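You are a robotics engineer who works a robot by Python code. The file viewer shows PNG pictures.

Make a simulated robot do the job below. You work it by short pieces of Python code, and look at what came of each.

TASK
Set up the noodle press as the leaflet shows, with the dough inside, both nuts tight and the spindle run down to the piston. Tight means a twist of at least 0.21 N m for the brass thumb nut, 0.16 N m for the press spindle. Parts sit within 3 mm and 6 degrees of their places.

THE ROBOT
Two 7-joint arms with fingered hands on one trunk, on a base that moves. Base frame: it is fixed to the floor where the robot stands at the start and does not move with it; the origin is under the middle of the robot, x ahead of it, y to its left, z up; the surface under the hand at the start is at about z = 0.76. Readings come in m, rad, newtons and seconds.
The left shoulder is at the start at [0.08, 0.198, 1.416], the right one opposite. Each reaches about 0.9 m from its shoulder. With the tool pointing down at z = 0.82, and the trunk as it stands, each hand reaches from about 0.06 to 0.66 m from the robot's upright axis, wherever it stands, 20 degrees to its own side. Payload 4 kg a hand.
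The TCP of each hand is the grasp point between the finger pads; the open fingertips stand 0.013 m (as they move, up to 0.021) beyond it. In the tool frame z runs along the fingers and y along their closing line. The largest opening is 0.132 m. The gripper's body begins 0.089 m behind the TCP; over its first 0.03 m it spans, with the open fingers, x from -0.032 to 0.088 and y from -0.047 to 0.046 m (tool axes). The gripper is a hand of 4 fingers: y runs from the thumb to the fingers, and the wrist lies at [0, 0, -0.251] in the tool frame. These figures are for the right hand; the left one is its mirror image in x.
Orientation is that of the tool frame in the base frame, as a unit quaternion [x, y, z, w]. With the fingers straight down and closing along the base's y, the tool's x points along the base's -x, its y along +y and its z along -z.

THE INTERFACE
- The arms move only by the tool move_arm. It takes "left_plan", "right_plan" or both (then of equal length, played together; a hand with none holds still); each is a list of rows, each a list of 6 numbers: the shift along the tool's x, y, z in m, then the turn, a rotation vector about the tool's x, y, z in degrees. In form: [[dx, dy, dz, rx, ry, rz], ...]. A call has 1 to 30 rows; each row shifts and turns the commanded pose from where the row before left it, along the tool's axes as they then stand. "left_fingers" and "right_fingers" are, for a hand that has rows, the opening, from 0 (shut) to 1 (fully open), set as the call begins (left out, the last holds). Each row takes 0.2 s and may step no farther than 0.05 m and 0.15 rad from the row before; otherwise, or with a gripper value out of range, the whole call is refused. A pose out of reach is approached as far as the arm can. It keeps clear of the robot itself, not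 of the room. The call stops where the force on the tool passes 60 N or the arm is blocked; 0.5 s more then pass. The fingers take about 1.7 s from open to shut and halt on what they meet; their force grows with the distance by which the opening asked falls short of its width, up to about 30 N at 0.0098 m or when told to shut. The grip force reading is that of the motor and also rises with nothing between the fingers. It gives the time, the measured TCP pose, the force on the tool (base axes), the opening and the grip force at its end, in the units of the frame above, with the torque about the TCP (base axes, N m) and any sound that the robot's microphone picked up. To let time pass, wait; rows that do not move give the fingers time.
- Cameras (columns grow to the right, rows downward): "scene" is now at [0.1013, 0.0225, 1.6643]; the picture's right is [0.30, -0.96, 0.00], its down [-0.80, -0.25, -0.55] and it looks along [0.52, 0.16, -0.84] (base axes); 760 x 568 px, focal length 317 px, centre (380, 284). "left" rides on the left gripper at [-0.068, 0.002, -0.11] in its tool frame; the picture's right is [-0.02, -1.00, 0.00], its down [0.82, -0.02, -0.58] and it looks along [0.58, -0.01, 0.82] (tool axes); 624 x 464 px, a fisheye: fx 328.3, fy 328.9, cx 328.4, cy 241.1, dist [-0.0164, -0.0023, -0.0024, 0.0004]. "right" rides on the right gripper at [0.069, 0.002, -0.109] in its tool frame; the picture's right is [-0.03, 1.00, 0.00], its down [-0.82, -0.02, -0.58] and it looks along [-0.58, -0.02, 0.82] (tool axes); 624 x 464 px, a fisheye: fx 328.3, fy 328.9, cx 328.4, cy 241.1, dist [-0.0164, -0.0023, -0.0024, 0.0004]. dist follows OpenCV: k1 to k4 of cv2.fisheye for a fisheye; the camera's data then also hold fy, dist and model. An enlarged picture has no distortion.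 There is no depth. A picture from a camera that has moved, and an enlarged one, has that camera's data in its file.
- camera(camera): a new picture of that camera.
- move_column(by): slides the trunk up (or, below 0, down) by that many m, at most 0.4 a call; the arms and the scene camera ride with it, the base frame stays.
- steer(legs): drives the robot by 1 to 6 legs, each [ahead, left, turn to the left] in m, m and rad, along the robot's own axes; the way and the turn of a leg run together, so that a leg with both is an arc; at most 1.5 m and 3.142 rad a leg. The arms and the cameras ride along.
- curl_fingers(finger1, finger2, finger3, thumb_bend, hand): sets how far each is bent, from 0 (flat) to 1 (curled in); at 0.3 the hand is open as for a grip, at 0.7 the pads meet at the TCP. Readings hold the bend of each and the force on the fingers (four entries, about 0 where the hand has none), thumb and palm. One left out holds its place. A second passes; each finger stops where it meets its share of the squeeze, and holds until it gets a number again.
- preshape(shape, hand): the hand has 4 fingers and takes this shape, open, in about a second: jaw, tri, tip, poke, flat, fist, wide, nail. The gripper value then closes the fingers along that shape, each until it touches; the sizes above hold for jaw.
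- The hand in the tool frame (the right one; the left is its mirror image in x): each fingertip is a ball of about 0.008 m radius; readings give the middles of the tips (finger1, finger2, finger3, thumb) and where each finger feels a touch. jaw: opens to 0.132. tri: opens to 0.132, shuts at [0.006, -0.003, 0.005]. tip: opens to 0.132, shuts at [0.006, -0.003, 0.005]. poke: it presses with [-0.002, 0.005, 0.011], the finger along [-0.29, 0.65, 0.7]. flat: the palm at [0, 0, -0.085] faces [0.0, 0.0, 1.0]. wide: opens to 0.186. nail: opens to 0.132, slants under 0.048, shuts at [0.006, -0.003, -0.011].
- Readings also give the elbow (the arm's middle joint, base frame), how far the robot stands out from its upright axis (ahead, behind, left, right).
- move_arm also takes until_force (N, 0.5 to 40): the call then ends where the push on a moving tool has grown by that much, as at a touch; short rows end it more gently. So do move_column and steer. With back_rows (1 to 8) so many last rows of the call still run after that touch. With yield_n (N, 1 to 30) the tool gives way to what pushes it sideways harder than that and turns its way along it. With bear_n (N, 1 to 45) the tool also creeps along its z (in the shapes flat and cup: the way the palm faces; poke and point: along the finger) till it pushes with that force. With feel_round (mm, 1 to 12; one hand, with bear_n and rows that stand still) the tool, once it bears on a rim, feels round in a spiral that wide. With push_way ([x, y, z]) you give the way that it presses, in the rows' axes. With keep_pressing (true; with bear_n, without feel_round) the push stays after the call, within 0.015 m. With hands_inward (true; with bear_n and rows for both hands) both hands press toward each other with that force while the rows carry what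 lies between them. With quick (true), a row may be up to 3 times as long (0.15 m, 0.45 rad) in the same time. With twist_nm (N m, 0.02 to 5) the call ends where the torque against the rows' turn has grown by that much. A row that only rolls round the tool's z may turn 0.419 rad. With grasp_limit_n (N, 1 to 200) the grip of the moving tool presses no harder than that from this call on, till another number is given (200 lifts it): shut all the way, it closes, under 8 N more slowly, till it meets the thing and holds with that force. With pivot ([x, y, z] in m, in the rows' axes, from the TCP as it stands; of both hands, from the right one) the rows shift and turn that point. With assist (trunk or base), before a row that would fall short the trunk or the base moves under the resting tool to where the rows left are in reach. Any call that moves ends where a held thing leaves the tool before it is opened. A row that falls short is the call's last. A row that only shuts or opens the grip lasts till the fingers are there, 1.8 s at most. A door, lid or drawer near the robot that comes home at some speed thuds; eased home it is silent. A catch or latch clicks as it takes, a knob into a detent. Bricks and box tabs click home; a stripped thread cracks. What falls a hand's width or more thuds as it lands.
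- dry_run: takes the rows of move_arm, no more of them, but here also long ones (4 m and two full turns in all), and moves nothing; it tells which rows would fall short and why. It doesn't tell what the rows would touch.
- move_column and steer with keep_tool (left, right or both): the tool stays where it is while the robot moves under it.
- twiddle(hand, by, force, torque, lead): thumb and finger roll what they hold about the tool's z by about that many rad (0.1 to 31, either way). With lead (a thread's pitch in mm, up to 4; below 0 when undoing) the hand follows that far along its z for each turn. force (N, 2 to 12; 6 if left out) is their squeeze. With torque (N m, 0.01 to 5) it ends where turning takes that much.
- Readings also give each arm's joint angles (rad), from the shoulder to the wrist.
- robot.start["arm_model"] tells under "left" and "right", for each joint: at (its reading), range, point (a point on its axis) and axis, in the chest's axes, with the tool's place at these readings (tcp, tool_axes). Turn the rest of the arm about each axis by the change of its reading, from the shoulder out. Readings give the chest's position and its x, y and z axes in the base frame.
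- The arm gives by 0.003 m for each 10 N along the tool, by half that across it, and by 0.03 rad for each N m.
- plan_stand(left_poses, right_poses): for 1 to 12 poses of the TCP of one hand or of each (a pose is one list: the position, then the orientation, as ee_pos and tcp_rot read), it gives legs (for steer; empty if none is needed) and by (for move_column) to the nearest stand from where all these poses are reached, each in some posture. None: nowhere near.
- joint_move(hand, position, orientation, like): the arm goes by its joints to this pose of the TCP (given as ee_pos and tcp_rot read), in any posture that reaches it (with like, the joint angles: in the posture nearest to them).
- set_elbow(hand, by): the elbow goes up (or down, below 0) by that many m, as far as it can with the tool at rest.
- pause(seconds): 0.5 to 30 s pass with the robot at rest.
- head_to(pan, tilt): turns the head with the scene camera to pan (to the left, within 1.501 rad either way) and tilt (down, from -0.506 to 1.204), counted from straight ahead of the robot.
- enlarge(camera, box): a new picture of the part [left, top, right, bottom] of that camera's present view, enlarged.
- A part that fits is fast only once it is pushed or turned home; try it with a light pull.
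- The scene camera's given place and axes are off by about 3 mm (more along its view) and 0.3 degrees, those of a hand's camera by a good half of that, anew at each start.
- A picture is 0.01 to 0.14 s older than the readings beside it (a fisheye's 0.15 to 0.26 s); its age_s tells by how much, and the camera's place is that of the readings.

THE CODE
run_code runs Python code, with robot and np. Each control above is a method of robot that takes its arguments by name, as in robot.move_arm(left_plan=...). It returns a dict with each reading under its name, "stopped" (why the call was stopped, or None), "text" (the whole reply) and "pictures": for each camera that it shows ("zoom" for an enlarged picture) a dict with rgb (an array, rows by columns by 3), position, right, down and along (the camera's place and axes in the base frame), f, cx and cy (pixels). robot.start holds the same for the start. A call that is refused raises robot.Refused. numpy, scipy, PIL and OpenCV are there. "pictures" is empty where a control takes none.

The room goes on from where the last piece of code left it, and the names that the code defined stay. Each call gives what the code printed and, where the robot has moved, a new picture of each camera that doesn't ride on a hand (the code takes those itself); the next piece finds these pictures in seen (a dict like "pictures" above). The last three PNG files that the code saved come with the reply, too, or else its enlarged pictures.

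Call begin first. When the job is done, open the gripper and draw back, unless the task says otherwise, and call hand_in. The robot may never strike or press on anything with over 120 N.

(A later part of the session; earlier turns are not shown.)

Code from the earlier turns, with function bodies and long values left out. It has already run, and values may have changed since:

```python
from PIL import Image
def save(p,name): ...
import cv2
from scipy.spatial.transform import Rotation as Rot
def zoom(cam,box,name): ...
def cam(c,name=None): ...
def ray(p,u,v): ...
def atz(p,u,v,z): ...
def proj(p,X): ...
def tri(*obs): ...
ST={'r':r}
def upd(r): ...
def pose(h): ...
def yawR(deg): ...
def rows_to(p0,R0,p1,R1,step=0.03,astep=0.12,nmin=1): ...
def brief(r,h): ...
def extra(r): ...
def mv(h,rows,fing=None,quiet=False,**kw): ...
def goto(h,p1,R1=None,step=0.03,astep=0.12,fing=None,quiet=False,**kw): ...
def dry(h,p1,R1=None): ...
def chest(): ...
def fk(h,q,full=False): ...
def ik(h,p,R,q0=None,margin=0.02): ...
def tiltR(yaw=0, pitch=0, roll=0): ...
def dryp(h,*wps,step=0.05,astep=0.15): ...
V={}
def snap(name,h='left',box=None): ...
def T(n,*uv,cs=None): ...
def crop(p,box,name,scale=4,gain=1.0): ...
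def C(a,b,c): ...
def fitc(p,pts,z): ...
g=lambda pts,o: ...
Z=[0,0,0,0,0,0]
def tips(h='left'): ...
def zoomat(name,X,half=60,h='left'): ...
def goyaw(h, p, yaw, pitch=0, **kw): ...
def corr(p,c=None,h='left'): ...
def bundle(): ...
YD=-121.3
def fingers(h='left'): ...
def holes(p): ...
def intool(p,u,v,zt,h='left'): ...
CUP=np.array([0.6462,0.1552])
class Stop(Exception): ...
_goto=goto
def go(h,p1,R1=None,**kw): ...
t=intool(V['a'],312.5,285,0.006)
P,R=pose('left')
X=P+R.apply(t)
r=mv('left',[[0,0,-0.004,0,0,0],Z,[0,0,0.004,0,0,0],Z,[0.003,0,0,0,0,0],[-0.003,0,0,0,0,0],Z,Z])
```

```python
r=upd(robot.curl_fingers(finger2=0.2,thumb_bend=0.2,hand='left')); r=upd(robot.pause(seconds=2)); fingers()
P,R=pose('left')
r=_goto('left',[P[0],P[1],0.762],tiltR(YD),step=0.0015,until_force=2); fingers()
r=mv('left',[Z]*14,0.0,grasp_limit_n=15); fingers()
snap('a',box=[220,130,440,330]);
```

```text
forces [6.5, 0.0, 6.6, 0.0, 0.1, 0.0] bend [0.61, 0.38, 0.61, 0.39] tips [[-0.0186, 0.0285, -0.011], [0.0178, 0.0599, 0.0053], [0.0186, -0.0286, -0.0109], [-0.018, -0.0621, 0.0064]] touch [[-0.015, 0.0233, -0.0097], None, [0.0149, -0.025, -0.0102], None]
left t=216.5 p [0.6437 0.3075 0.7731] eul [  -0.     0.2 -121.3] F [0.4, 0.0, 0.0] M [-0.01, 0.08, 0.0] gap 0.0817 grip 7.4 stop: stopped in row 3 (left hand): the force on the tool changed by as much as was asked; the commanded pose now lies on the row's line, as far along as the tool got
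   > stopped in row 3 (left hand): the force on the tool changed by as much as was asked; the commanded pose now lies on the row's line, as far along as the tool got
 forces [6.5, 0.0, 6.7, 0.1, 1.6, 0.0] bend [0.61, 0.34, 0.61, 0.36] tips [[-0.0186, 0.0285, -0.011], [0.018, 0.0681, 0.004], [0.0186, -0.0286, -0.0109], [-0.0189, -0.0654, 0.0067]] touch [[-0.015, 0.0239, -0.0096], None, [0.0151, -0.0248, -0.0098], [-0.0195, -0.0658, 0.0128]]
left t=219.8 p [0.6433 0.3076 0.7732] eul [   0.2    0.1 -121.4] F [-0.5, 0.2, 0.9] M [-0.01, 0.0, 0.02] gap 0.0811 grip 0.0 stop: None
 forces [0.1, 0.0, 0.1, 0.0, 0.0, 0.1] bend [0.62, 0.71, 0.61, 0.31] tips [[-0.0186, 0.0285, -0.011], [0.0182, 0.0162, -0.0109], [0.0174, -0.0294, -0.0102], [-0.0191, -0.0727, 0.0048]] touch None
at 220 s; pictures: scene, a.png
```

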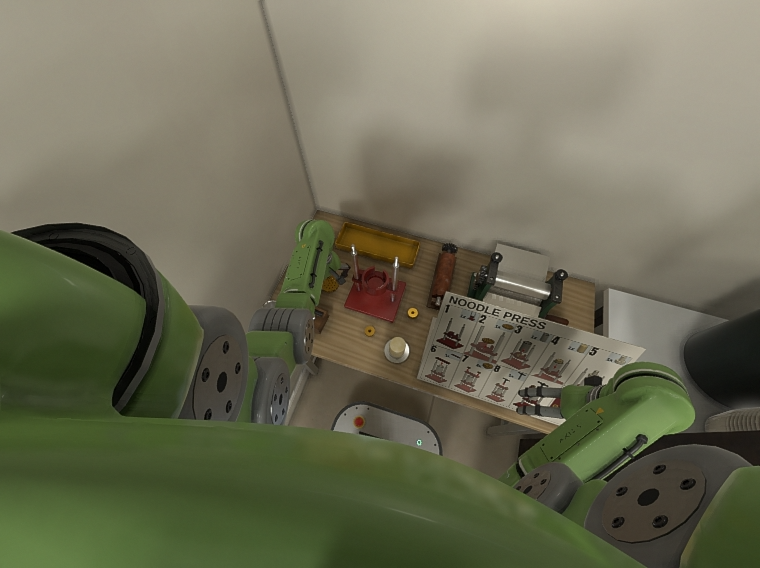

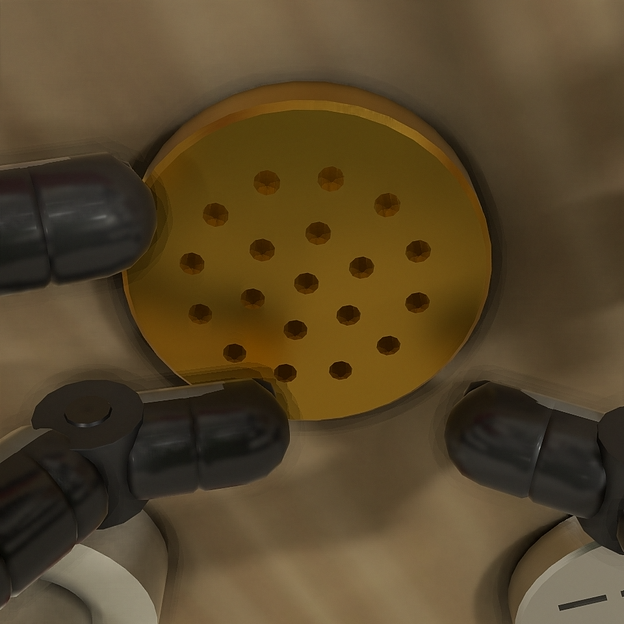

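```python
r=mv('left',[[0,0,-0.01,0,0,0]]*7,0.45,grasp_limit_n=200)
r=upd(robot.preshape(shape='nail',hand='left'))
r=mv('left',[Z]*8,0.39); r=upd(robot.pause(seconds=1)); fingers()
r=go('left',[0.643,0.3085,0.78],tiltR(YD),step=0.01,until_force=4)
snap('a',box=[220,130,440,330]); fingers()
```

```text
left t=224.3 p [0.6419 0.3096 0.842 ] eul [   0.     0.3 -121.3] F [-0.7, -0.5, 0.4] M [0.0, 0.01, 0.0] gap 0.0605 grip 0.0 stop: None
left t=228.6 p [0.6419 0.3096 0.8418] eul [   0.     0.3 -121.3] F [0.2, 0.1, 0.2] M [0.01, -0.01, 0.02] gap 0.051 grip 0.1 stop: None
 forces [0.1, 0.0, 0.0, 0.1, 0.0, 0.0] bend [0.57, 0.57, 0.57, 0.41] tips [[-0.0184, 0.0336, -0.0088], [0.0178, 0.0332, -0.0085], [0.0181, -0.034, -0.0086], [-0.0191, -0.0339, -0.0077]] touch None
left t=232.6 p [0.6434 0.3054 0.7817] eul [  -0.     0.2 -121.3] F [0.4, 0.2, -0.1] M [-0.01, -0.01, 0.02] gap 0.051 grip 0.1 stop: None
 forces [0.0, 0.0, 0.0, 0.0, 0.1, 0.1] bend [0.57, 0.57, 0.57, 0.41] tips [[-0.0184, 0.0336, -0.0088], [0.0178, 0.0332, -0.0085], [0.0181, -0.034, -0.0086], [-0.0191, -0.0339, -0.0077]] touch None
at 233 s; pictures: scene, a.png
```

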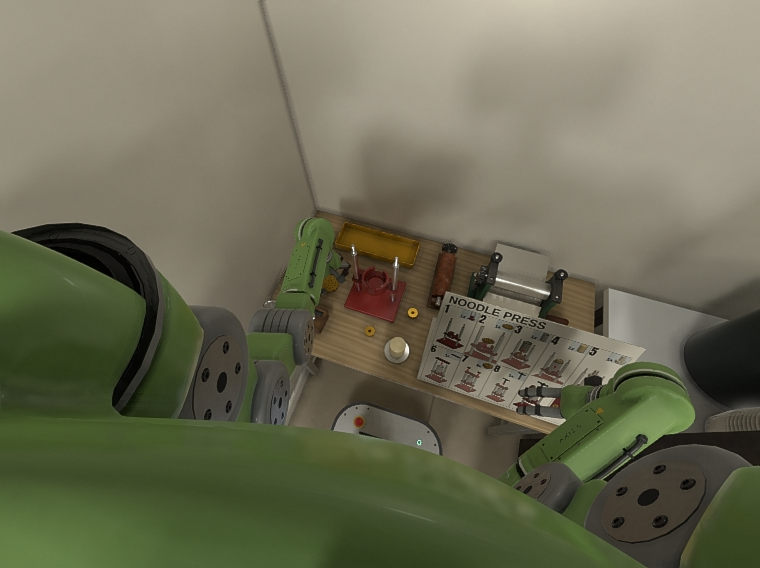

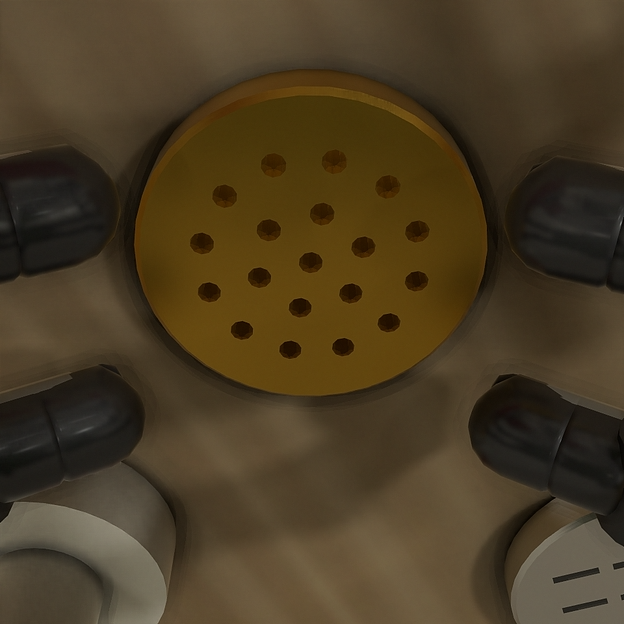

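```python
def rel(h,d,step=0.01,tail=0,**kw):
    d=np.array(d,float); n=int(max(1,np.ceil(np.linalg.norm(d)/step)))
    assert n+tail<=30
    return mv(h,[[float(x) for x in d/n]+[0,0,0]]*n+[Z]*tail,**kw)
t=intool(V['a'],311,262.5,0.0112); print(t)
r=rel('left',[t[0],t[1],0.008],0.003)
r=rel('left',[0,0,0.02],0.002,until_force=3); fingers()
assert r['left_ee_pos'][2]<0.764
r=mv('left',[Z]*10,0.36,bear_n=3)
r=mv('left',[Z]*8,bear_n=3)
r=mv('left',[Z]*8,0.0,bear_n=3,grasp_limit_n=8)
r=mv('left',[Z]*5,0.0,grasp_limit_n=15); fingers()
r=mv('left',[[0,0,-0.002,0,0,0]]*3+[Z]*2); fingers()
r=mv('left',[[0,0,-0.012,0,0,0],Z,[0,0,0.012,0,0,0],Z,[0.008,0,0,0,0,0],[-0.008,0,0,0,0,0],Z,Z]); fingers()
snap('a',box=[220,130,440,330]);
```

```text
[ 0.0012 -0.001   0.0112]
left t=234.0 p [0.644  0.3092 0.7739] eul [  -0.1   -0.2 -121.3] F [-0.5, 0.4, 0.4] M [0.01, 0.02, 0.0] gap 0.051 grip 0.0 stop: None
left t=236.3 p [0.645  0.3082 0.7603] eul [  -0.2   -0.  -121.3] F [0.2, 0.0, -0.1] M [0.01, -0.04, -0.02] gap 0.051 grip 0.1 stop: stopped in row 9 (left hand): the force on the tool changed by as much as was asked; the commanded pose now lies on the row's line, as far along as the tool got
   > stopped in row 9 (left hand): the force on the tool changed by as much as was asked; the commanded pose now lies on the row's line, as far along as the tool got
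 forces [0.0, 0.1, 0.0, 0.0, 0.0, 0.0] bend [0.57, 0.57, 0.57, 0.41] tips [[-0.0184, 0.0336, -0.0088], [0.0178, 0.0332, -0.0085], [0.0181, -0.034, -0.0086], [-0.0191, -0.0339, -0.0077]] touch None
left t=238.8 p [0.6438 0.3087 0.758 ] eul [  -0.1   -0.2 -121.3] F [0.0, 0.3, 1.1] M [-0.01, -0.02, -0.02] gap 0.0438 grip 1.0 stop: None
left t=240.6 p [0.644  0.3084 0.7578] eul [  -0.2   -0.  -121.3] F [-0.1, 0.4, 2.1] M [-0.01, -0.06, 0.0] gap 0.048 grip 1.1 stop: None
left t=242.6 p [0.6431 0.308  0.7573] eul [  -0.6   -0.3 -121.4] F [-2.0, -0.2, 4.6] M [-0.01, 0.12, 0.01] gap 0.0426 grip 7.9 stop: None
left t=243.6 p [0.6433 0.308  0.7571] eul [  -0.5   -0.2 -121.4] F [-2.2, -0.3, 4.4] M [0.02, 0.14, 0.04] gap 0.0423 grip 14.6 stop: None
 forces [13.1, 10.8, 13.3, 0.1, 16.2, 0.0] bend [0.62, 0.63, 0.62, 0.44] tips [[-0.0177, 0.0294, -0.0123], [0.0183, 0.0279, -0.0126], [0.0177, -0.0295, -0.0118], [-0.0178, -0.0301, -0.0108]] touch [[-0.016, 0.0244, -0.0101], [0.0154, 0.0226, -0.0096], [0.0157, -0.0244, -0.0102], [-0.0158, -0.026, -0.0084]]
left t=244.7 p [0.6438 0.3081 0.7589] eul [  -0.2   -0.  -121.3] F [-0.2, -0.3, -2.4] M [-0.05, -0.01, 0.01] gap 0.0414 grip 14.6 stop: None
 forces [11.9, 11.3, 11.9, 0.0, 13.9, 0.1] bend [0.62, 0.63, 0.62, 0.45] tips [[-0.0177, 0.0294, -0.0123], [0.0183, 0.0279, -0.0126], [0.0179, -0.0293, -0.0114], [-0.0178, -0.0301, -0.0108]] touch [[-0.0158, 0.0235, -0.0113], [0.0153, 0.023, -0.0089], [0.0147, -0.0238, -0.0114], [-0.0154, -0.0254, -0.0079]]
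left t=246.4 p [0.6435 0.3087 0.7622] eul [  -0.2   -0.  -121.3] F [0.6, 0.4, -1.5] M [-0.01, -0.01, 0.02] gap 0.0414 grip 14.8 stop: None
 forces [12.0, 11.4, 12.0, 0.0, 13.8, 0.1] bend [0.62, 0.63, 0.62, 0.45] tips [[-0.0186, 0.0283, -0.0123], [0.0183, 0.0279, -0.0126], [0.0179, -0.0293, -0.0114], [-0.018, -0.0287, -0.0101]] touch [[-0.016, 0.0244, -0.011], [0.0146, 0.0233, -0.0088], [0.016, -0.0239, -0.0111], [-0.0159, -0.025, -0.0098]]
at 247 s; pictures: scene, a.png
```

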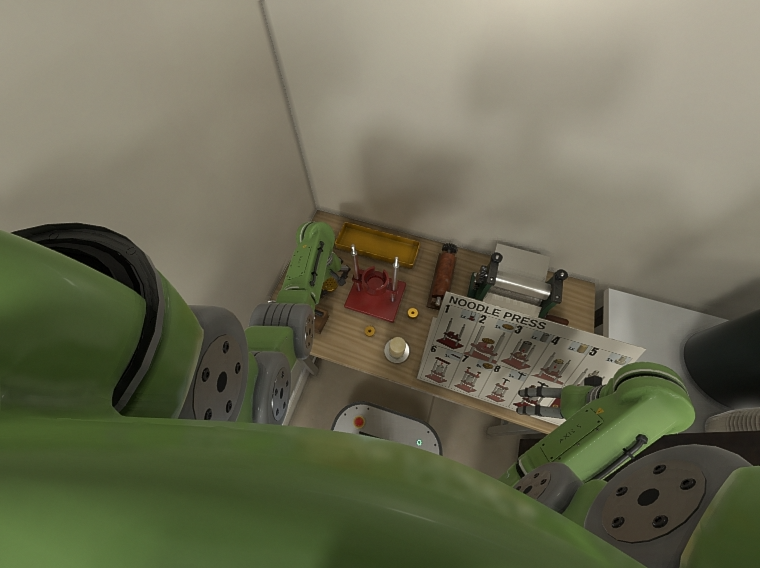

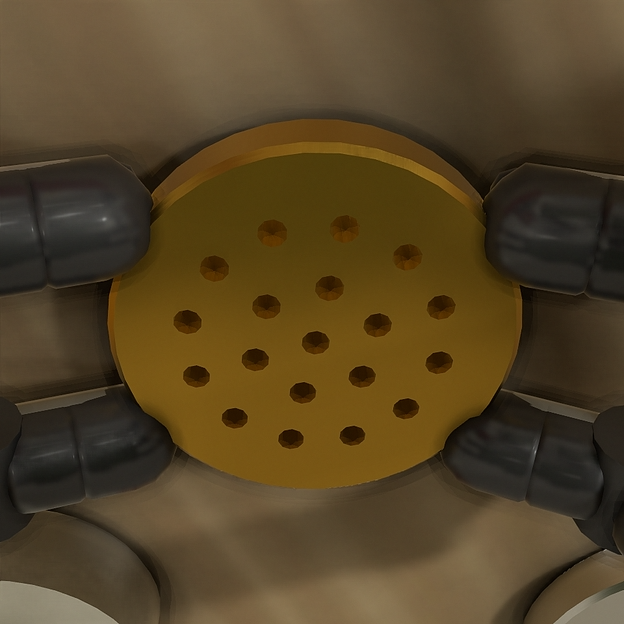

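```python
CMD={}
def meas(h):
    r=ST['r']; return np.array(r[h+'_ee_pos'],float),Rot.from_quat(r[h+'_tcp_rot'])
def cpose(h):
    pm,Rm=meas(h)
    if h not in CMD or np.linalg.norm(CMD[h][0]-pm)>0.005 or (CMD[h][1].inv()*Rm).magnitude()>0.04: CMD[h]=(pm,Rm)
    return CMD[h]
def mv(h,rows,fing=None,quiet=False,**kw):
    p,R=cpose(h); p0=p.copy()
    a={h+'_plan':rows}
    if fing is not None: a[h+'_fingers']=float(fing)
    r=upd(robot.move_arm(**a,**kw))
    for w in rows:
        p=p+R.apply(w[:3]);R=R*Rot.from_rotvec(np.radians(w[3:]))
    pm,Rm=meas(h)
    if r['stopped'] or 'out of reach' in r['text'] or any(k in kw for k in('bear_n','yield_n','pivot','feel_round')):
        d=p-p0
        if r['stopped'] and 'on the row' in r['stopped'] and np.linalg.norm(d)>1e-4 and not any(k in kw for k in('bear_n','yield_n','pivot','back_rows')):
            d/=np.linalg.norm(d); CMD[h]=(p0+d*((pm-p0)@d),Rm)
        else: CMD[h]=(pm,Rm)
    else:
        k=0.3 if np.linalg.norm(r[h+'_wrist_force'])<4 else 0.0
        CMD[h]=(p+k*(pm-p),R*Rot.from_rotvec(k*(R.inv()*Rm).as_rotvec()))
    if not quiet: brief(r,h)
    extra(r)
    return r
def _goto(h,p1,R1=None,step=0.03,astep=0.12,fing=None,quiet=False,**kw):
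    p0,R0=cpose(h)
    if R1 is None: R1=R0
    rows=rows_to(p0,R0,p1,R1,step,astep)
    for i in range(0,len(rows),30):
        r=mv(h,rows[i:i+30],fing if i==0 else None,quiet=quiet,**kw)
        if r['stopped'] or 'out of reach' in r['text']: break
    return r
goto=go
YC=-62.0
assert dryp('left',([0.644,0.31,1.04],tiltR(YD)),([0.644,0.25,1.04],tiltR(-90)),([*CUP,1.04],tiltR(YC)),([*CUP,0.85],tiltR(YC)))
r=go('left',[0.644,0.31,0.80],tiltR(YD),step=0.005); 
r=go('left',[0.644,0.31,1.04],tiltR(YD),step=0.009); fingers()
r=go('left',[*CUP,1.04],tiltR(YC),step=0.008,astep=0.06); fingers(); ST['yawleft']=YC
snap('e2',box=[170,0,490,320]);
```

```text
18 every row is in reach
left t=248.9 p [0.6433 0.3102 0.7971] eul [   0.4   -0.2 -121.3] F [0.4, 0.0, -2.8] M [0.0, 0.0, 0.01] gap 0.0414 grip 15.3 stop: None
left t=254.6 p [0.6417 0.3108 1.0407] eul [   0.4   -0.2 -121.3] F [-0.3, 0.9, -2.3] M [0.01, 0.02, 0.01] gap 0.041 grip 14.5 stop: None
 forces [12.2, 13.3, 11.4, 0.1, 16.1, 0.0] bend [0.62, 0.63, 0.62, 0.45] tips [[-0.0182, 0.0276, -0.0105], [0.0183, 0.0279, -0.0126], [0.0175, -0.0284, -0.0098], [-0.0191, -0.0294, -0.0111]] touch [[-0.0162, 0.0243, -0.0105], [0.0147, 0.0233, -0.0093], [0.0162, -0.0241, -0.011], [-0.0146, -0.0248, -0.0087]]
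left t=259.8 p [0.6455 0.1568 1.0396] eul [  0.2  -0.1 -62. ] F [-0.2, 0.1, -1.7] M [0.0, 0.01, -0.03] gap 0.041 grip 14.6 stop: None
 forces [12.8, 13.3, 11.6, 0.1, 16.4, 0.0] bend [0.62, 0.63, 0.62, 0.45] tips [[-0.0182, 0.0276, -0.0105], [0.0183, 0.0279, -0.0126], [0.0179, -0.0283, -0.011], [-0.0191, -0.0294, -0.0111]] touch [[-0.0159, 0.0238, -0.0116], [0.0142, 0.0229, -0.0089], [0.0165, -0.0242, -0.011], [-0.0146, -0.0245, -0.009]]
at 260 s; pictures: scene, e2.png
```

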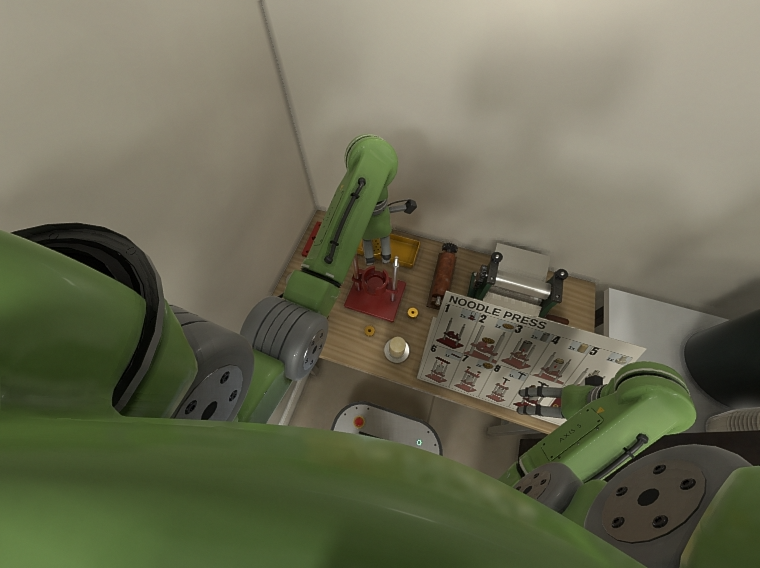

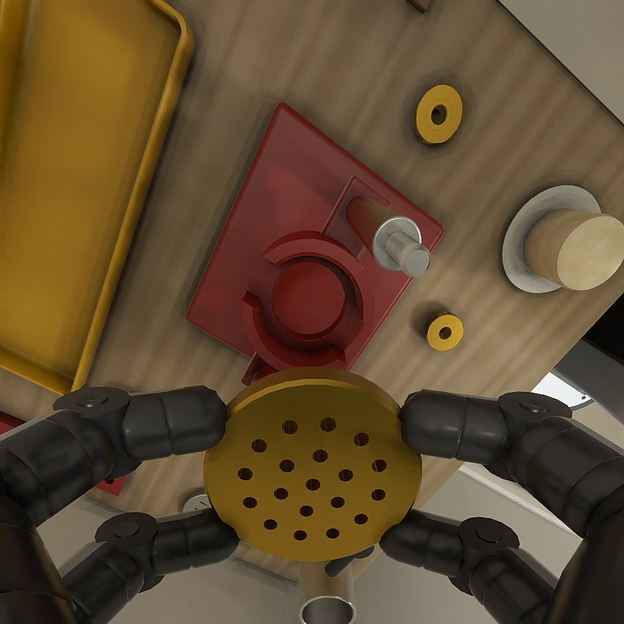

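```python
def circ(c,r,z,n=48):
    a=np.linspace(0,2*np.pi,n,endpoint=False); return np.c_[c[0]+r*np.cos(a),c[1]+r*np.sin(a),np.full(n,z)]
def overlay(p,sets,name,gain=1.4,scale=1.5,h='left'):
    q=corr(p,h=h) if 'tcp' in p and h else p
    im=np.clip(np.asarray(p['rgb']).astype(float)*gain,0,255).astype('uint8'); im=cv2.resize(im,None,fx=scale,fy=scale,interpolation=cv2.INTER_CUBIC)
    cols=[(0,255,0),(0,200,255),(255,255,255),(255,0,255),(255,255,0),(80,80,255)]
    for i,S in enumerate(sets):
        for u,v in proj(q,S):
            if abs(u)<3000 and abs(v)<3000: cv2.circle(im,(int(round(((u+.5)*scale-.5)*16)),int(round(((v+.5)*scale-.5)*16))),18,cols[i%6],-1,cv2.LINE_AA,4)
    Image.fromarray(im).save(name)
PL=np.array([0.6481,0.2112]);PR=np.array([0.6444,0.0991])
def cupsets(): return [circ(CUP,0.0376,0.881),circ(CUP,0.0311,0.881),circ(CUP,0.0233,0.856),circ(PR,0.0078,0.985,16),circ(PL,0.0078,0.985,16)]
overlay(V['e2'],cupsets(),'a.png')
r=go('left',[*CUP,0.95],tiltR(YC),step=0.005,until_force=3)
snap('e3',box=[190,30,470,310]); overlay(V['e3'],cupsets(),'b.png')
s=cam('scene'); u,v=proj(s,[0.645,0.155,1.0])[0]; zoom('scene',[u-60,v-60,u+60,v+50],'c.png');
```

```text
left t=264.4 p [0.6457 0.1565 0.9485] eul [  0.1  -0.1 -62. ] F [1.0, -0.3, -2.1] M [-0.01, -0.01, 0.0] gap 0.0407 grip 15.0 stop: None
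at 265 s; pictures: scene, e3.png, b.png, c.png
```

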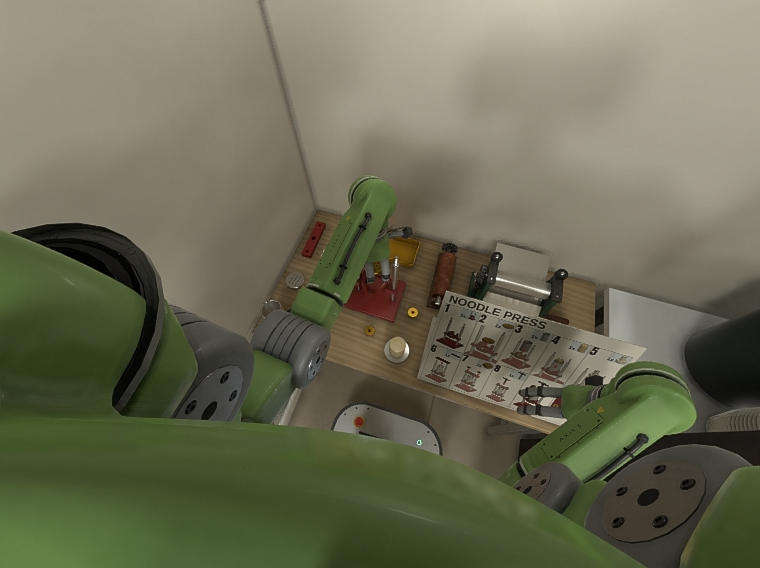

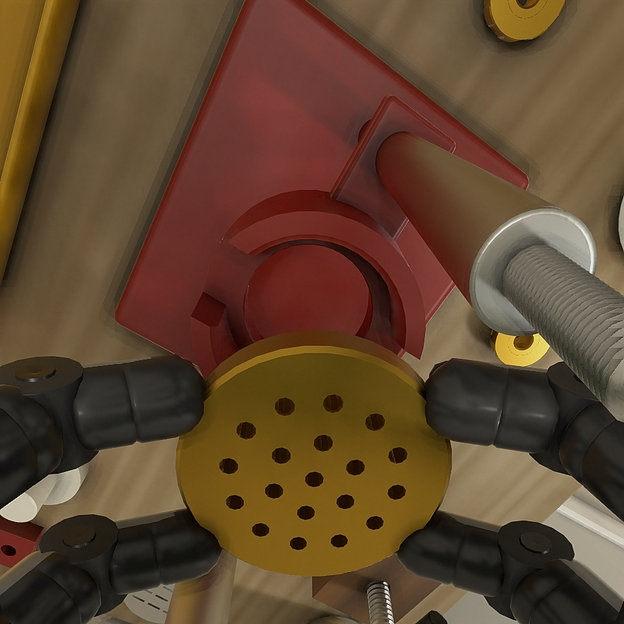

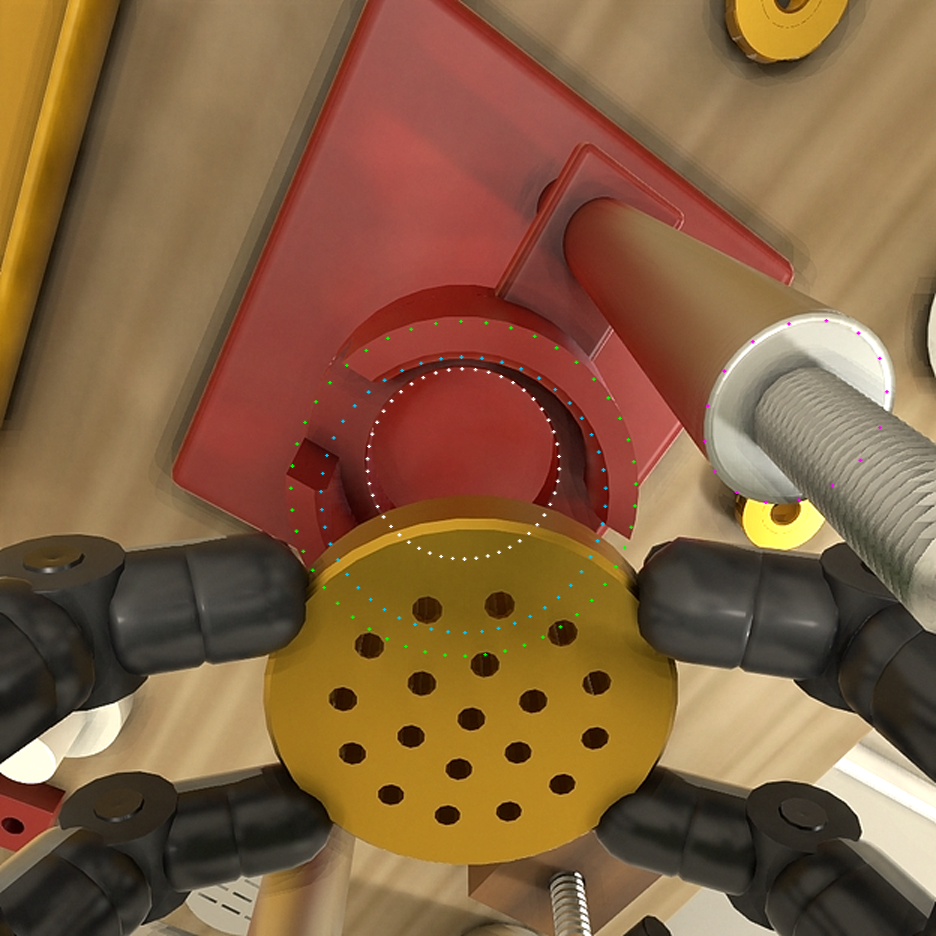

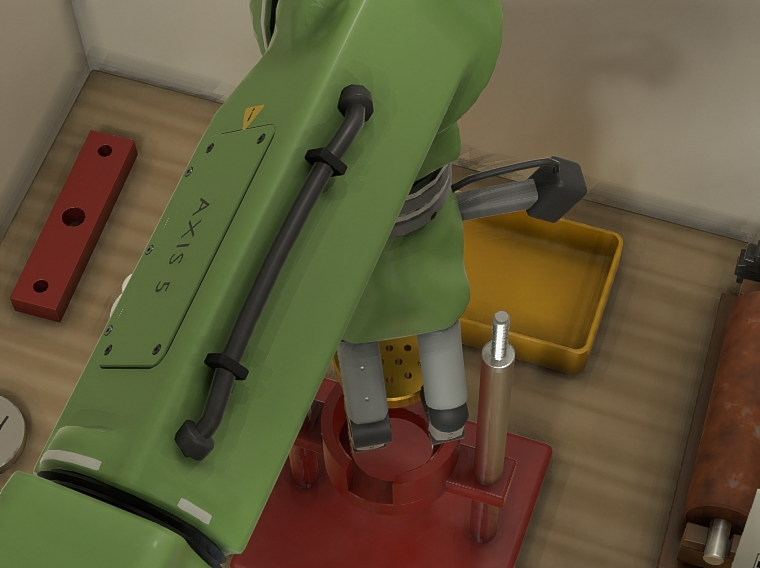

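```python
r=go('left',[*CUP,0.888],tiltR(YC),step=0.003,until_force=2.5)
snap('e4',box=[200,90,460,330]); overlay(V['e4'],cupsets(),'b.png',gain=1.8)
s=cam('scene'); u,v=proj(s,[0.645,0.155,0.98])[0]; zoom('scene',[u-60,v-60,u+60,v+50],'c.png');
print('die in tool',intool(V['e3'],314,479.5,-0.0128))
```

```text
left t=269.6 p [0.6456 0.1543 0.8889] eul [  0.2  -0.1 -62. ] F [-1.1, -0.4, -1.7] M [0.04, 0.04, -0.01] gap 0.0408 grip 14.6 stop: None
die in tool [-0.0006 -0.0013 -0.0128]
at 270 s; pictures: scene, e4.png, b.png, c.png
```

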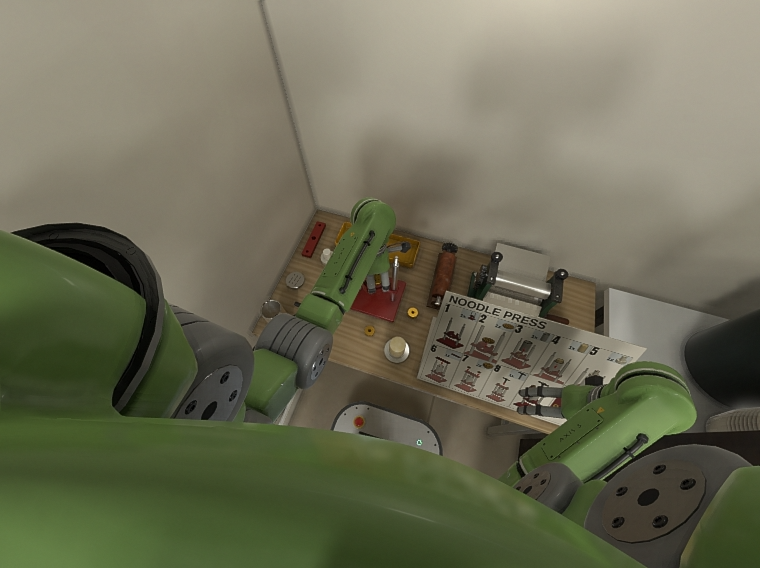

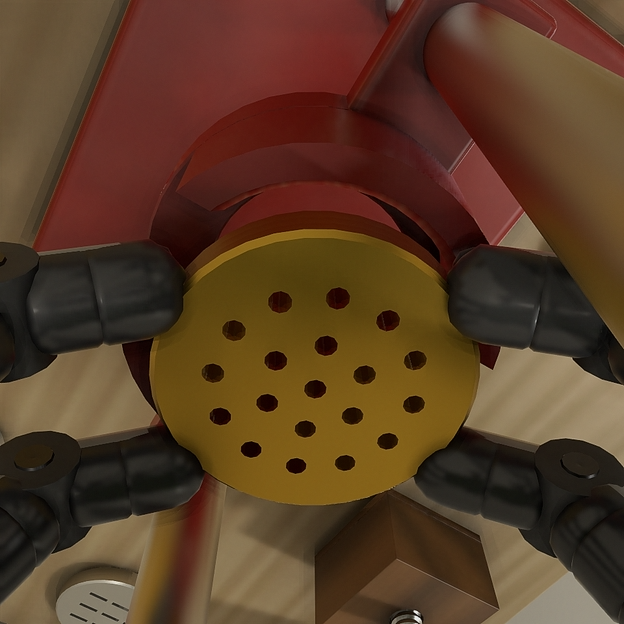

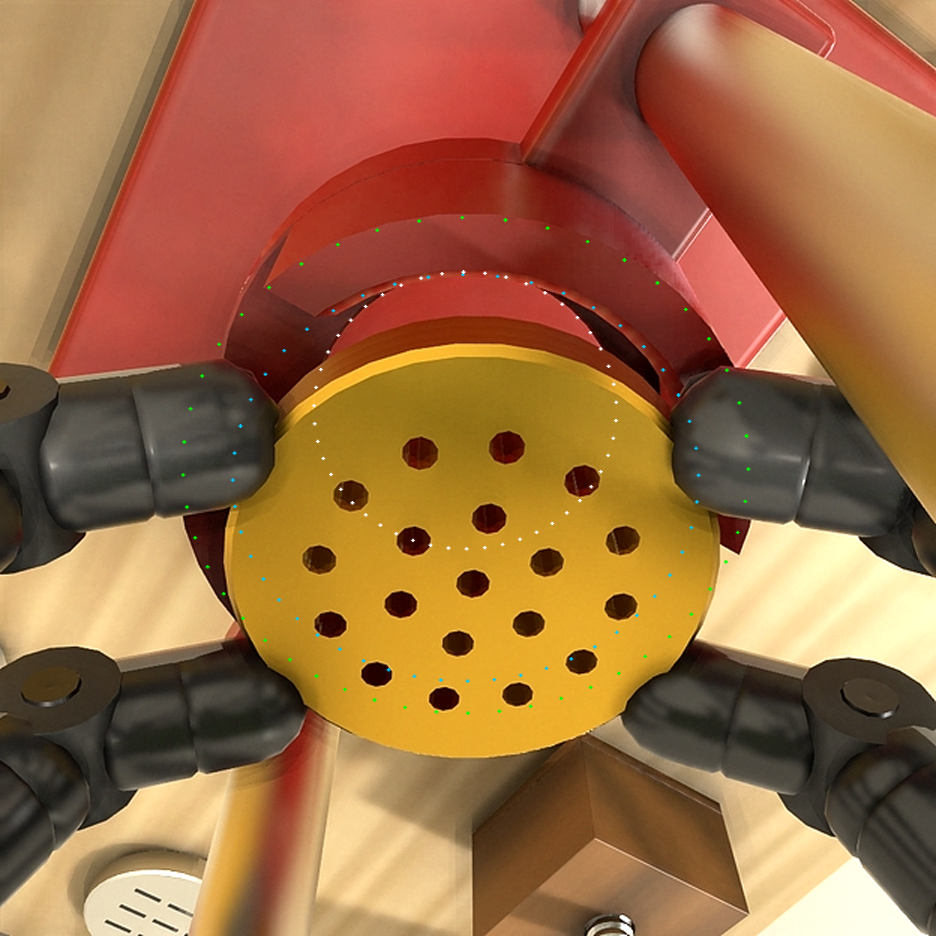

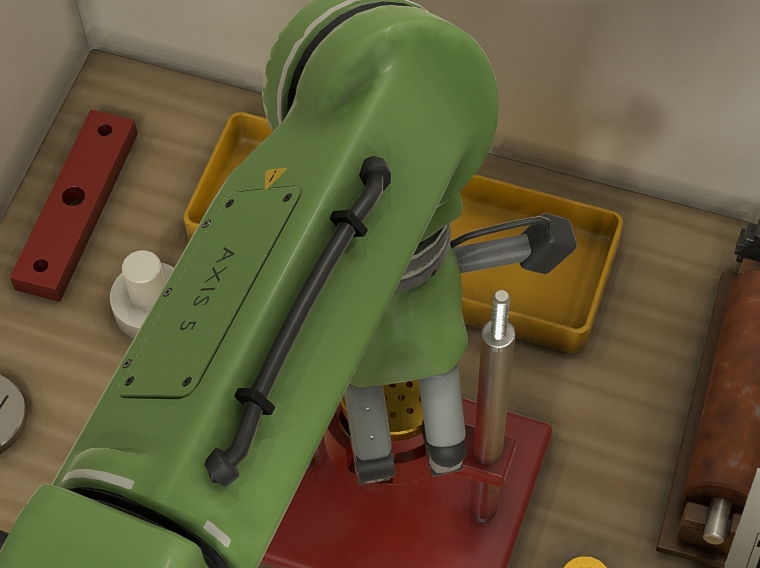

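```python
def w2t(p,X):
    P,R=p['tcp']; return R.inv().apply(np.array(X)-P)
ct=w2t(V['e4'],[*CUP,0.875]); dt=intool(V['e4'],315,389,-0.0128); print(ct,dt)
r=rel('left',[ct[0]-dt[0],ct[1]-dt[1],0.002],0.002,tail=2)
r=upd(robot.curl_fingers(finger2=0.42,thumb_bend=0.38,hand='left')); brief(r,'left'); extra(r); fingers()
r=mv('left',[Z]*12); fingers()
snap('e5',box=[200,90,460,330]); overlay(V['e5'],cupsets(),'b.png',gain=1.8)
```

```text
[0.0005 0.0011 0.0139] [-0.0009  0.0004 -0.0128]
left t=271.4 p [0.6462 0.1586 0.8863] eul [  0.2  -0.1 -62. ] F [0.5, -0.8, -2.3] M [0.01, -0.01, -0.05] gap 0.0408 grip 14.6 stop: None
left t=272.4 p [0.6462 0.1586 0.8863] eul [  0.2  -0.1 -62. ] F [0.4, -0.5, -1.7] M [0.02, 0.01, 0.01] gap 0.0622 grip 6.4 stop: None
 forces [6.5, 0.0, 6.4, 0.0, 0.0, 0.1] bend [0.61, 0.57, 0.61, 0.39] tips [[-0.0182, 0.0287, -0.0093], [0.0181, 0.0352, -0.0082], [0.0189, -0.0295, -0.0096], [-0.0194, -0.0469, -0.0005]] touch [[-0.0154, 0.0241, -0.01], None, [0.0152, -0.0245, -0.0097], None]
left t=274.9 p [0.6462 0.1586 0.8863] eul [  0.2  -0.1 -62. ] F [0.4, -0.4, -1.6] M [-0.01, -0.02, 0.0] gap 0.0621 grip 5.4 stop: None
 forces [6.2, 0.1, 6.1, 0.1, 0.0, 0.0] bend [0.61, 0.56, 0.61, 0.4] tips [[-0.0182, 0.0287, -0.0093], [0.0181, 0.0352, -0.0082], [0.0189, -0.0295, -0.0096], [-0.0185, -0.0471, -0.0002]] touch [[-0.0156, 0.0235, -0.0103], None, [0.0149, -0.024, -0.011], None]
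at 275 s; pictures: scene, e5.png, b.png
```

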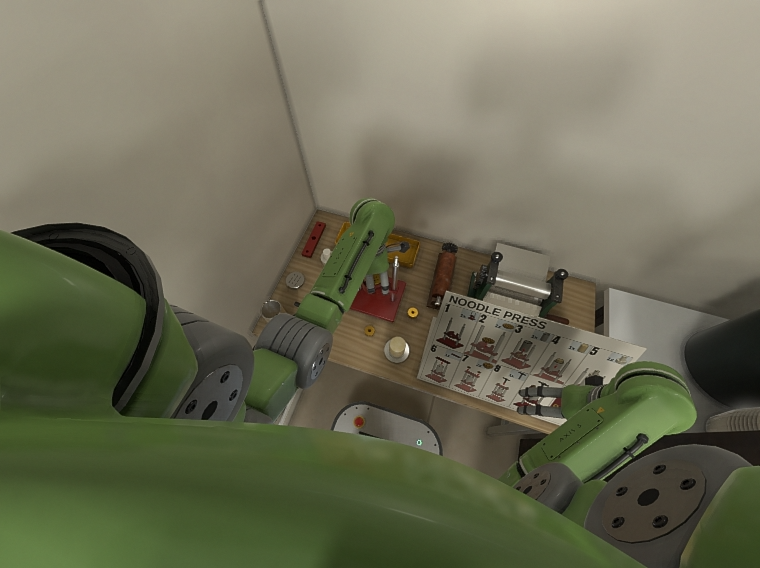

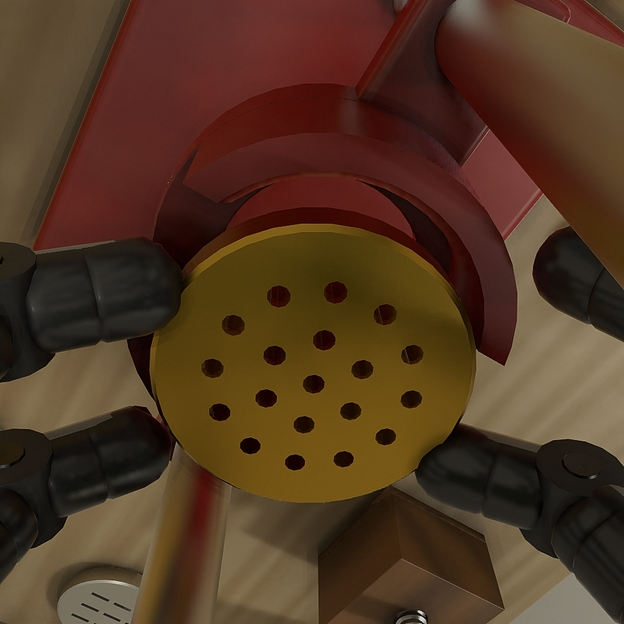

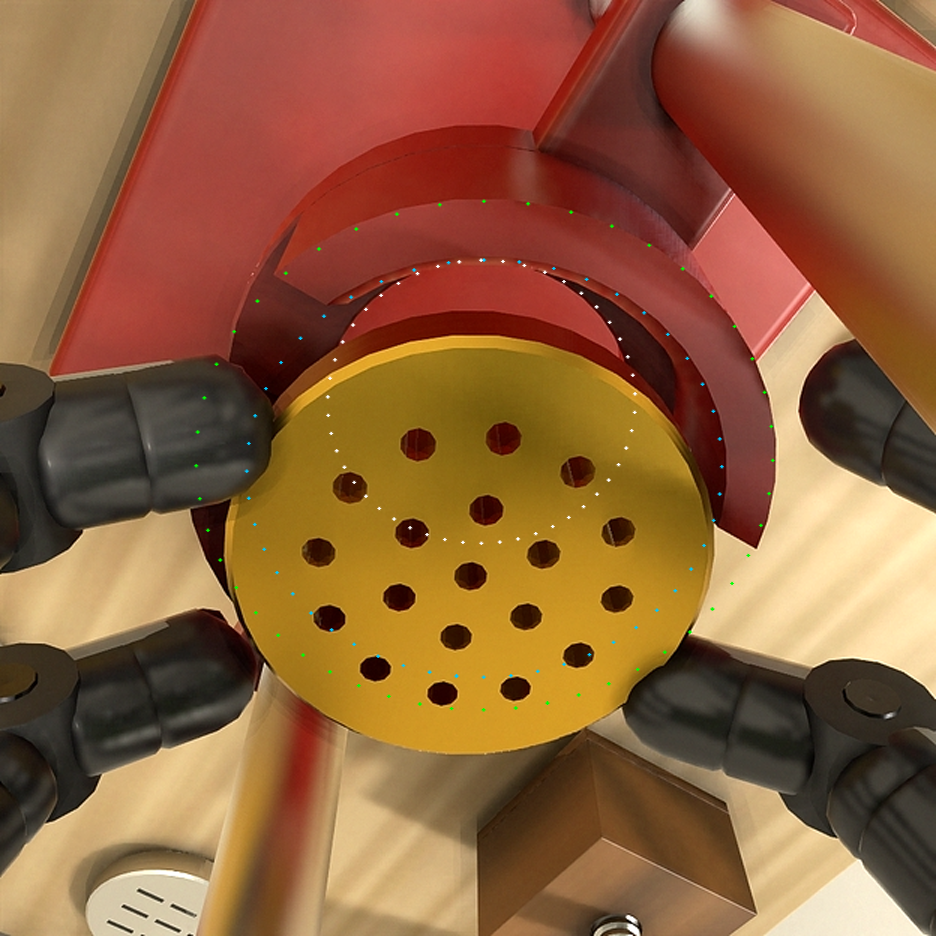

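```python
Ts=[];Rs=[]
for k,p in V.items():
    if 'tcp' in p:
        P,R=p['tcp']; t=R.inv().apply(p['position']-P); Rc=R.inv()*Rot.from_matrix(np.array([p['right'],p['down'],p['along']]).T)
        Ts.append(t);Rs.append(Rc); print(k,t*1000,Rc.as_rotvec(degrees=True))
r=upd(robot.curl_fingers(finger2=0.42,thumb_bend=0.38,hand='left')); r=upd(robot.pause(seconds=2)); brief(r,'left'); fingers()
r=robot.camera(camera='left'); print([k for k in r.keys()])
```

```text
v1 [ -69.133     1.3235 -108.2378] [-27.3339  28.084  -88.33  ]
v2 [ -70.9901    0.9185 -109.6125] [-27.4438  28.1542 -88.3026]
v3 [ -68.0349    1.4721 -109.1019] [-27.2887  28.0612 -88.1776]
c1 [ -67.9444    1.472  -109.1447] [-27.2852  28.0685 -88.1727]
c2 [ -67.8051    2.9855 -109.8092] [-27.3012  28.0237 -88.2446]
c3 [ -69.3995    0.481  -110.0956] [-27.361   28.0362 -88.3186]
d1 [ -68.9247    1.721  -110.2704] [-27.3621  28.1262 -88.3419]
d2 [ -68.7767    2.3224 -109.588 ] [-27.4183  28.0181 -88.2641]
d3 [ -68.6612    3.8351 -109.7589] [-27.4704  28.2214 -88.3341]
d4 [ -67.4433    1.4924 -110.1232] [-27.2291  28.0478 -88.2876]
d5 [ -68.3918    0.9766 -109.106 ] [-27.2911  27.848  -88.3085]
a [ -68.5396    2.4138 -109.0937] [-27.4236  28.0224 -88.3806]
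b [ -68.9045    2.4811 -109.5365] [-27.2945  28.032  -88.4441]
e1 [ -68.3783    3.472  -110.4328] [-27.3293  28.0667 -88.2662]
d6 [ -69.8077    1.086  -109.4839] [-27.3767  28.0567 -88.1763]
e2 [ -69.1186    0.8395 -108.4321] [-27.3955  28.1134 -88.2995]
e3 [ -69.4057    1.3779 -110.7294] [-27.2824  28.0541 -88.2548]
e4 [ -68.5049    3.0934 -108.9251] [-27.2831  28.1372 -88.2859]
e5 [ -69.5669    2.534  -109.9247] [-27.3158  28.0313 -88.3399]
left t=278.3 p [0.6477 0.1581 0.8871] eul [  0.3   0.  -62. ] F [-0.9, 0.5, 0.6] M [0.12, -0.02, 0.03] gap 0.0704 grip 7.9 stop: None
 forces [6.1, 2.5, 6.2, 0.1, 0.0, 0.0] bend [0.61, 0.58, 0.61, 0.37] tips [[-0.0182, 0.0287, -0.0093], [0.0178, 0.0305, -0.0045], [0.0189, -0.0295, -0.0096], [-0.0179, -0.0551, 0.0035]] touch [[-0.0153, 0.0237, -0.0102], [0.0173, 0.0287, 0.0048], [0.015, -0.0232, -0.0103], None]
['stopped', 'text', 'taken', 'pictures']
at 278 s; pictures: scene
```

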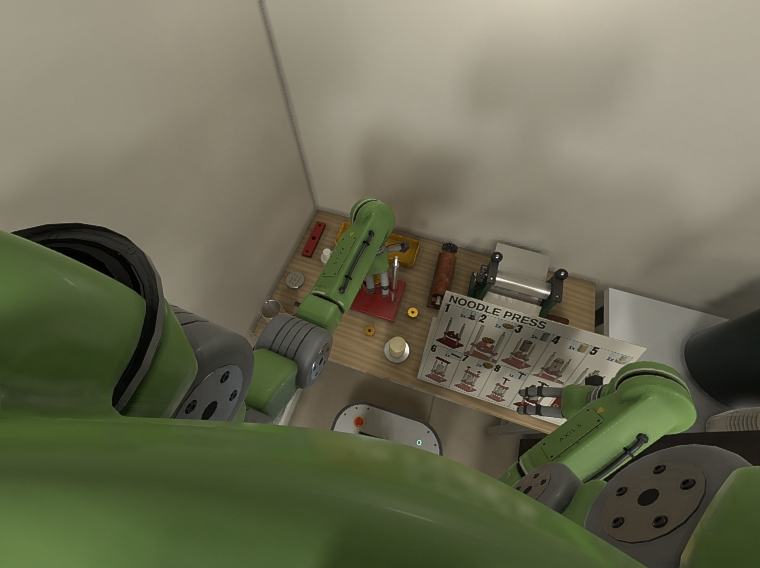

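```python
CT={'left':(np.mean(Ts,0),Rot.concatenate(Rs).mean())}
def campose(p,h='left'):
    t,Rc=CT[h]; R=Rot.from_matrix(np.array([p['right'],p['down'],p['along']]).T)*Rc.inv()
    return np.array(p['position'])-R.apply(t),R
for k,p in V.items():
    if 'tcp' in p: p['tcp']=campose(p)
def snap(name,h='left',box=None,wait=0.5):
    if wait: upd(robot.pause(seconds=wait))
    p=cam(h,name+'.png') if box is None else zoom(h,box,name+'.png')
    p['tcp']=campose(p,h) if h in CT else meas(h); V[name]=p; return p
print(CT, V['e4']['tcp'][0],V['e5']['tcp'][0])
r=rel('left',[0,0,-0.011],0.0015); fingers()
r=upd(robot.curl_fingers(finger2=0.40,hand='left')); r=upd(robot.pause(seconds=2)); brief(r,'left'); fingers()
snap('e6',box=[200,90,460,330]); overlay(V['e6'],cupsets(),'b.png',gain=1.8); print(V['e6']['tcp'][0])
```

```text
{'left': (array([-0.0688,  0.0019, -0.1095]), Rotation.from_matrix(array([[-0.0255,  0.8163,  0.577 ],
                            [-0.9997, -0.0207, -0.0149],
                            [-0.0002, -0.5772,  0.8166]])))} [0.6461 0.1551 0.8883] [0.6471 0.1582 0.8866]
left t=280.2 p [0.647  0.158  0.8969] eul [  0.2  -0.3 -61.8] F [0.5, -0.3, -2.1] M [0.03, -0.01, 0.01] gap 0.0725 grip 6.0 stop: None
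 forces [6.3, 0.0, 6.3, 0.0, 0.0, 0.0] bend [0.61, 0.52, 0.61, 0.39] tips [[-0.0182, 0.0287, -0.0093], [0.0178, 0.0392, 0.0002], [0.0189, -0.0295, -0.0096], [-0.0181, -0.0565, 0.0055]] touch [[-0.0154, 0.0238, -0.0106], None, [0.0153, -0.0242, -0.0105], None]
left t=283.1 p [0.6469 0.1581 0.8968] eul [  0.2  -0.1 -62. ] F [-0.5, 0.5, -2.4] M [-0.05, -0.03, 0.04] gap 0.0768 grip 5.9 stop: None
 forces [6.2, 0.0, 6.2, 0.1, 0.0, 0.0] bend [0.61, 0.46, 0.61, 0.38] tips [[-0.0182, 0.0287, -0.0093], [0.0183, 0.0486, 0.0031], [0.0189, -0.0295, -0.0096], [-0.0185, -0.061, 0.0059]] touch [[-0.0149, 0.0237, -0.0099], None, [0.0151, -0.0243, -0.0104], None]
[0.648  0.1567 0.8974]
at 284 s; pictures: scene, e6.png, b.png
```

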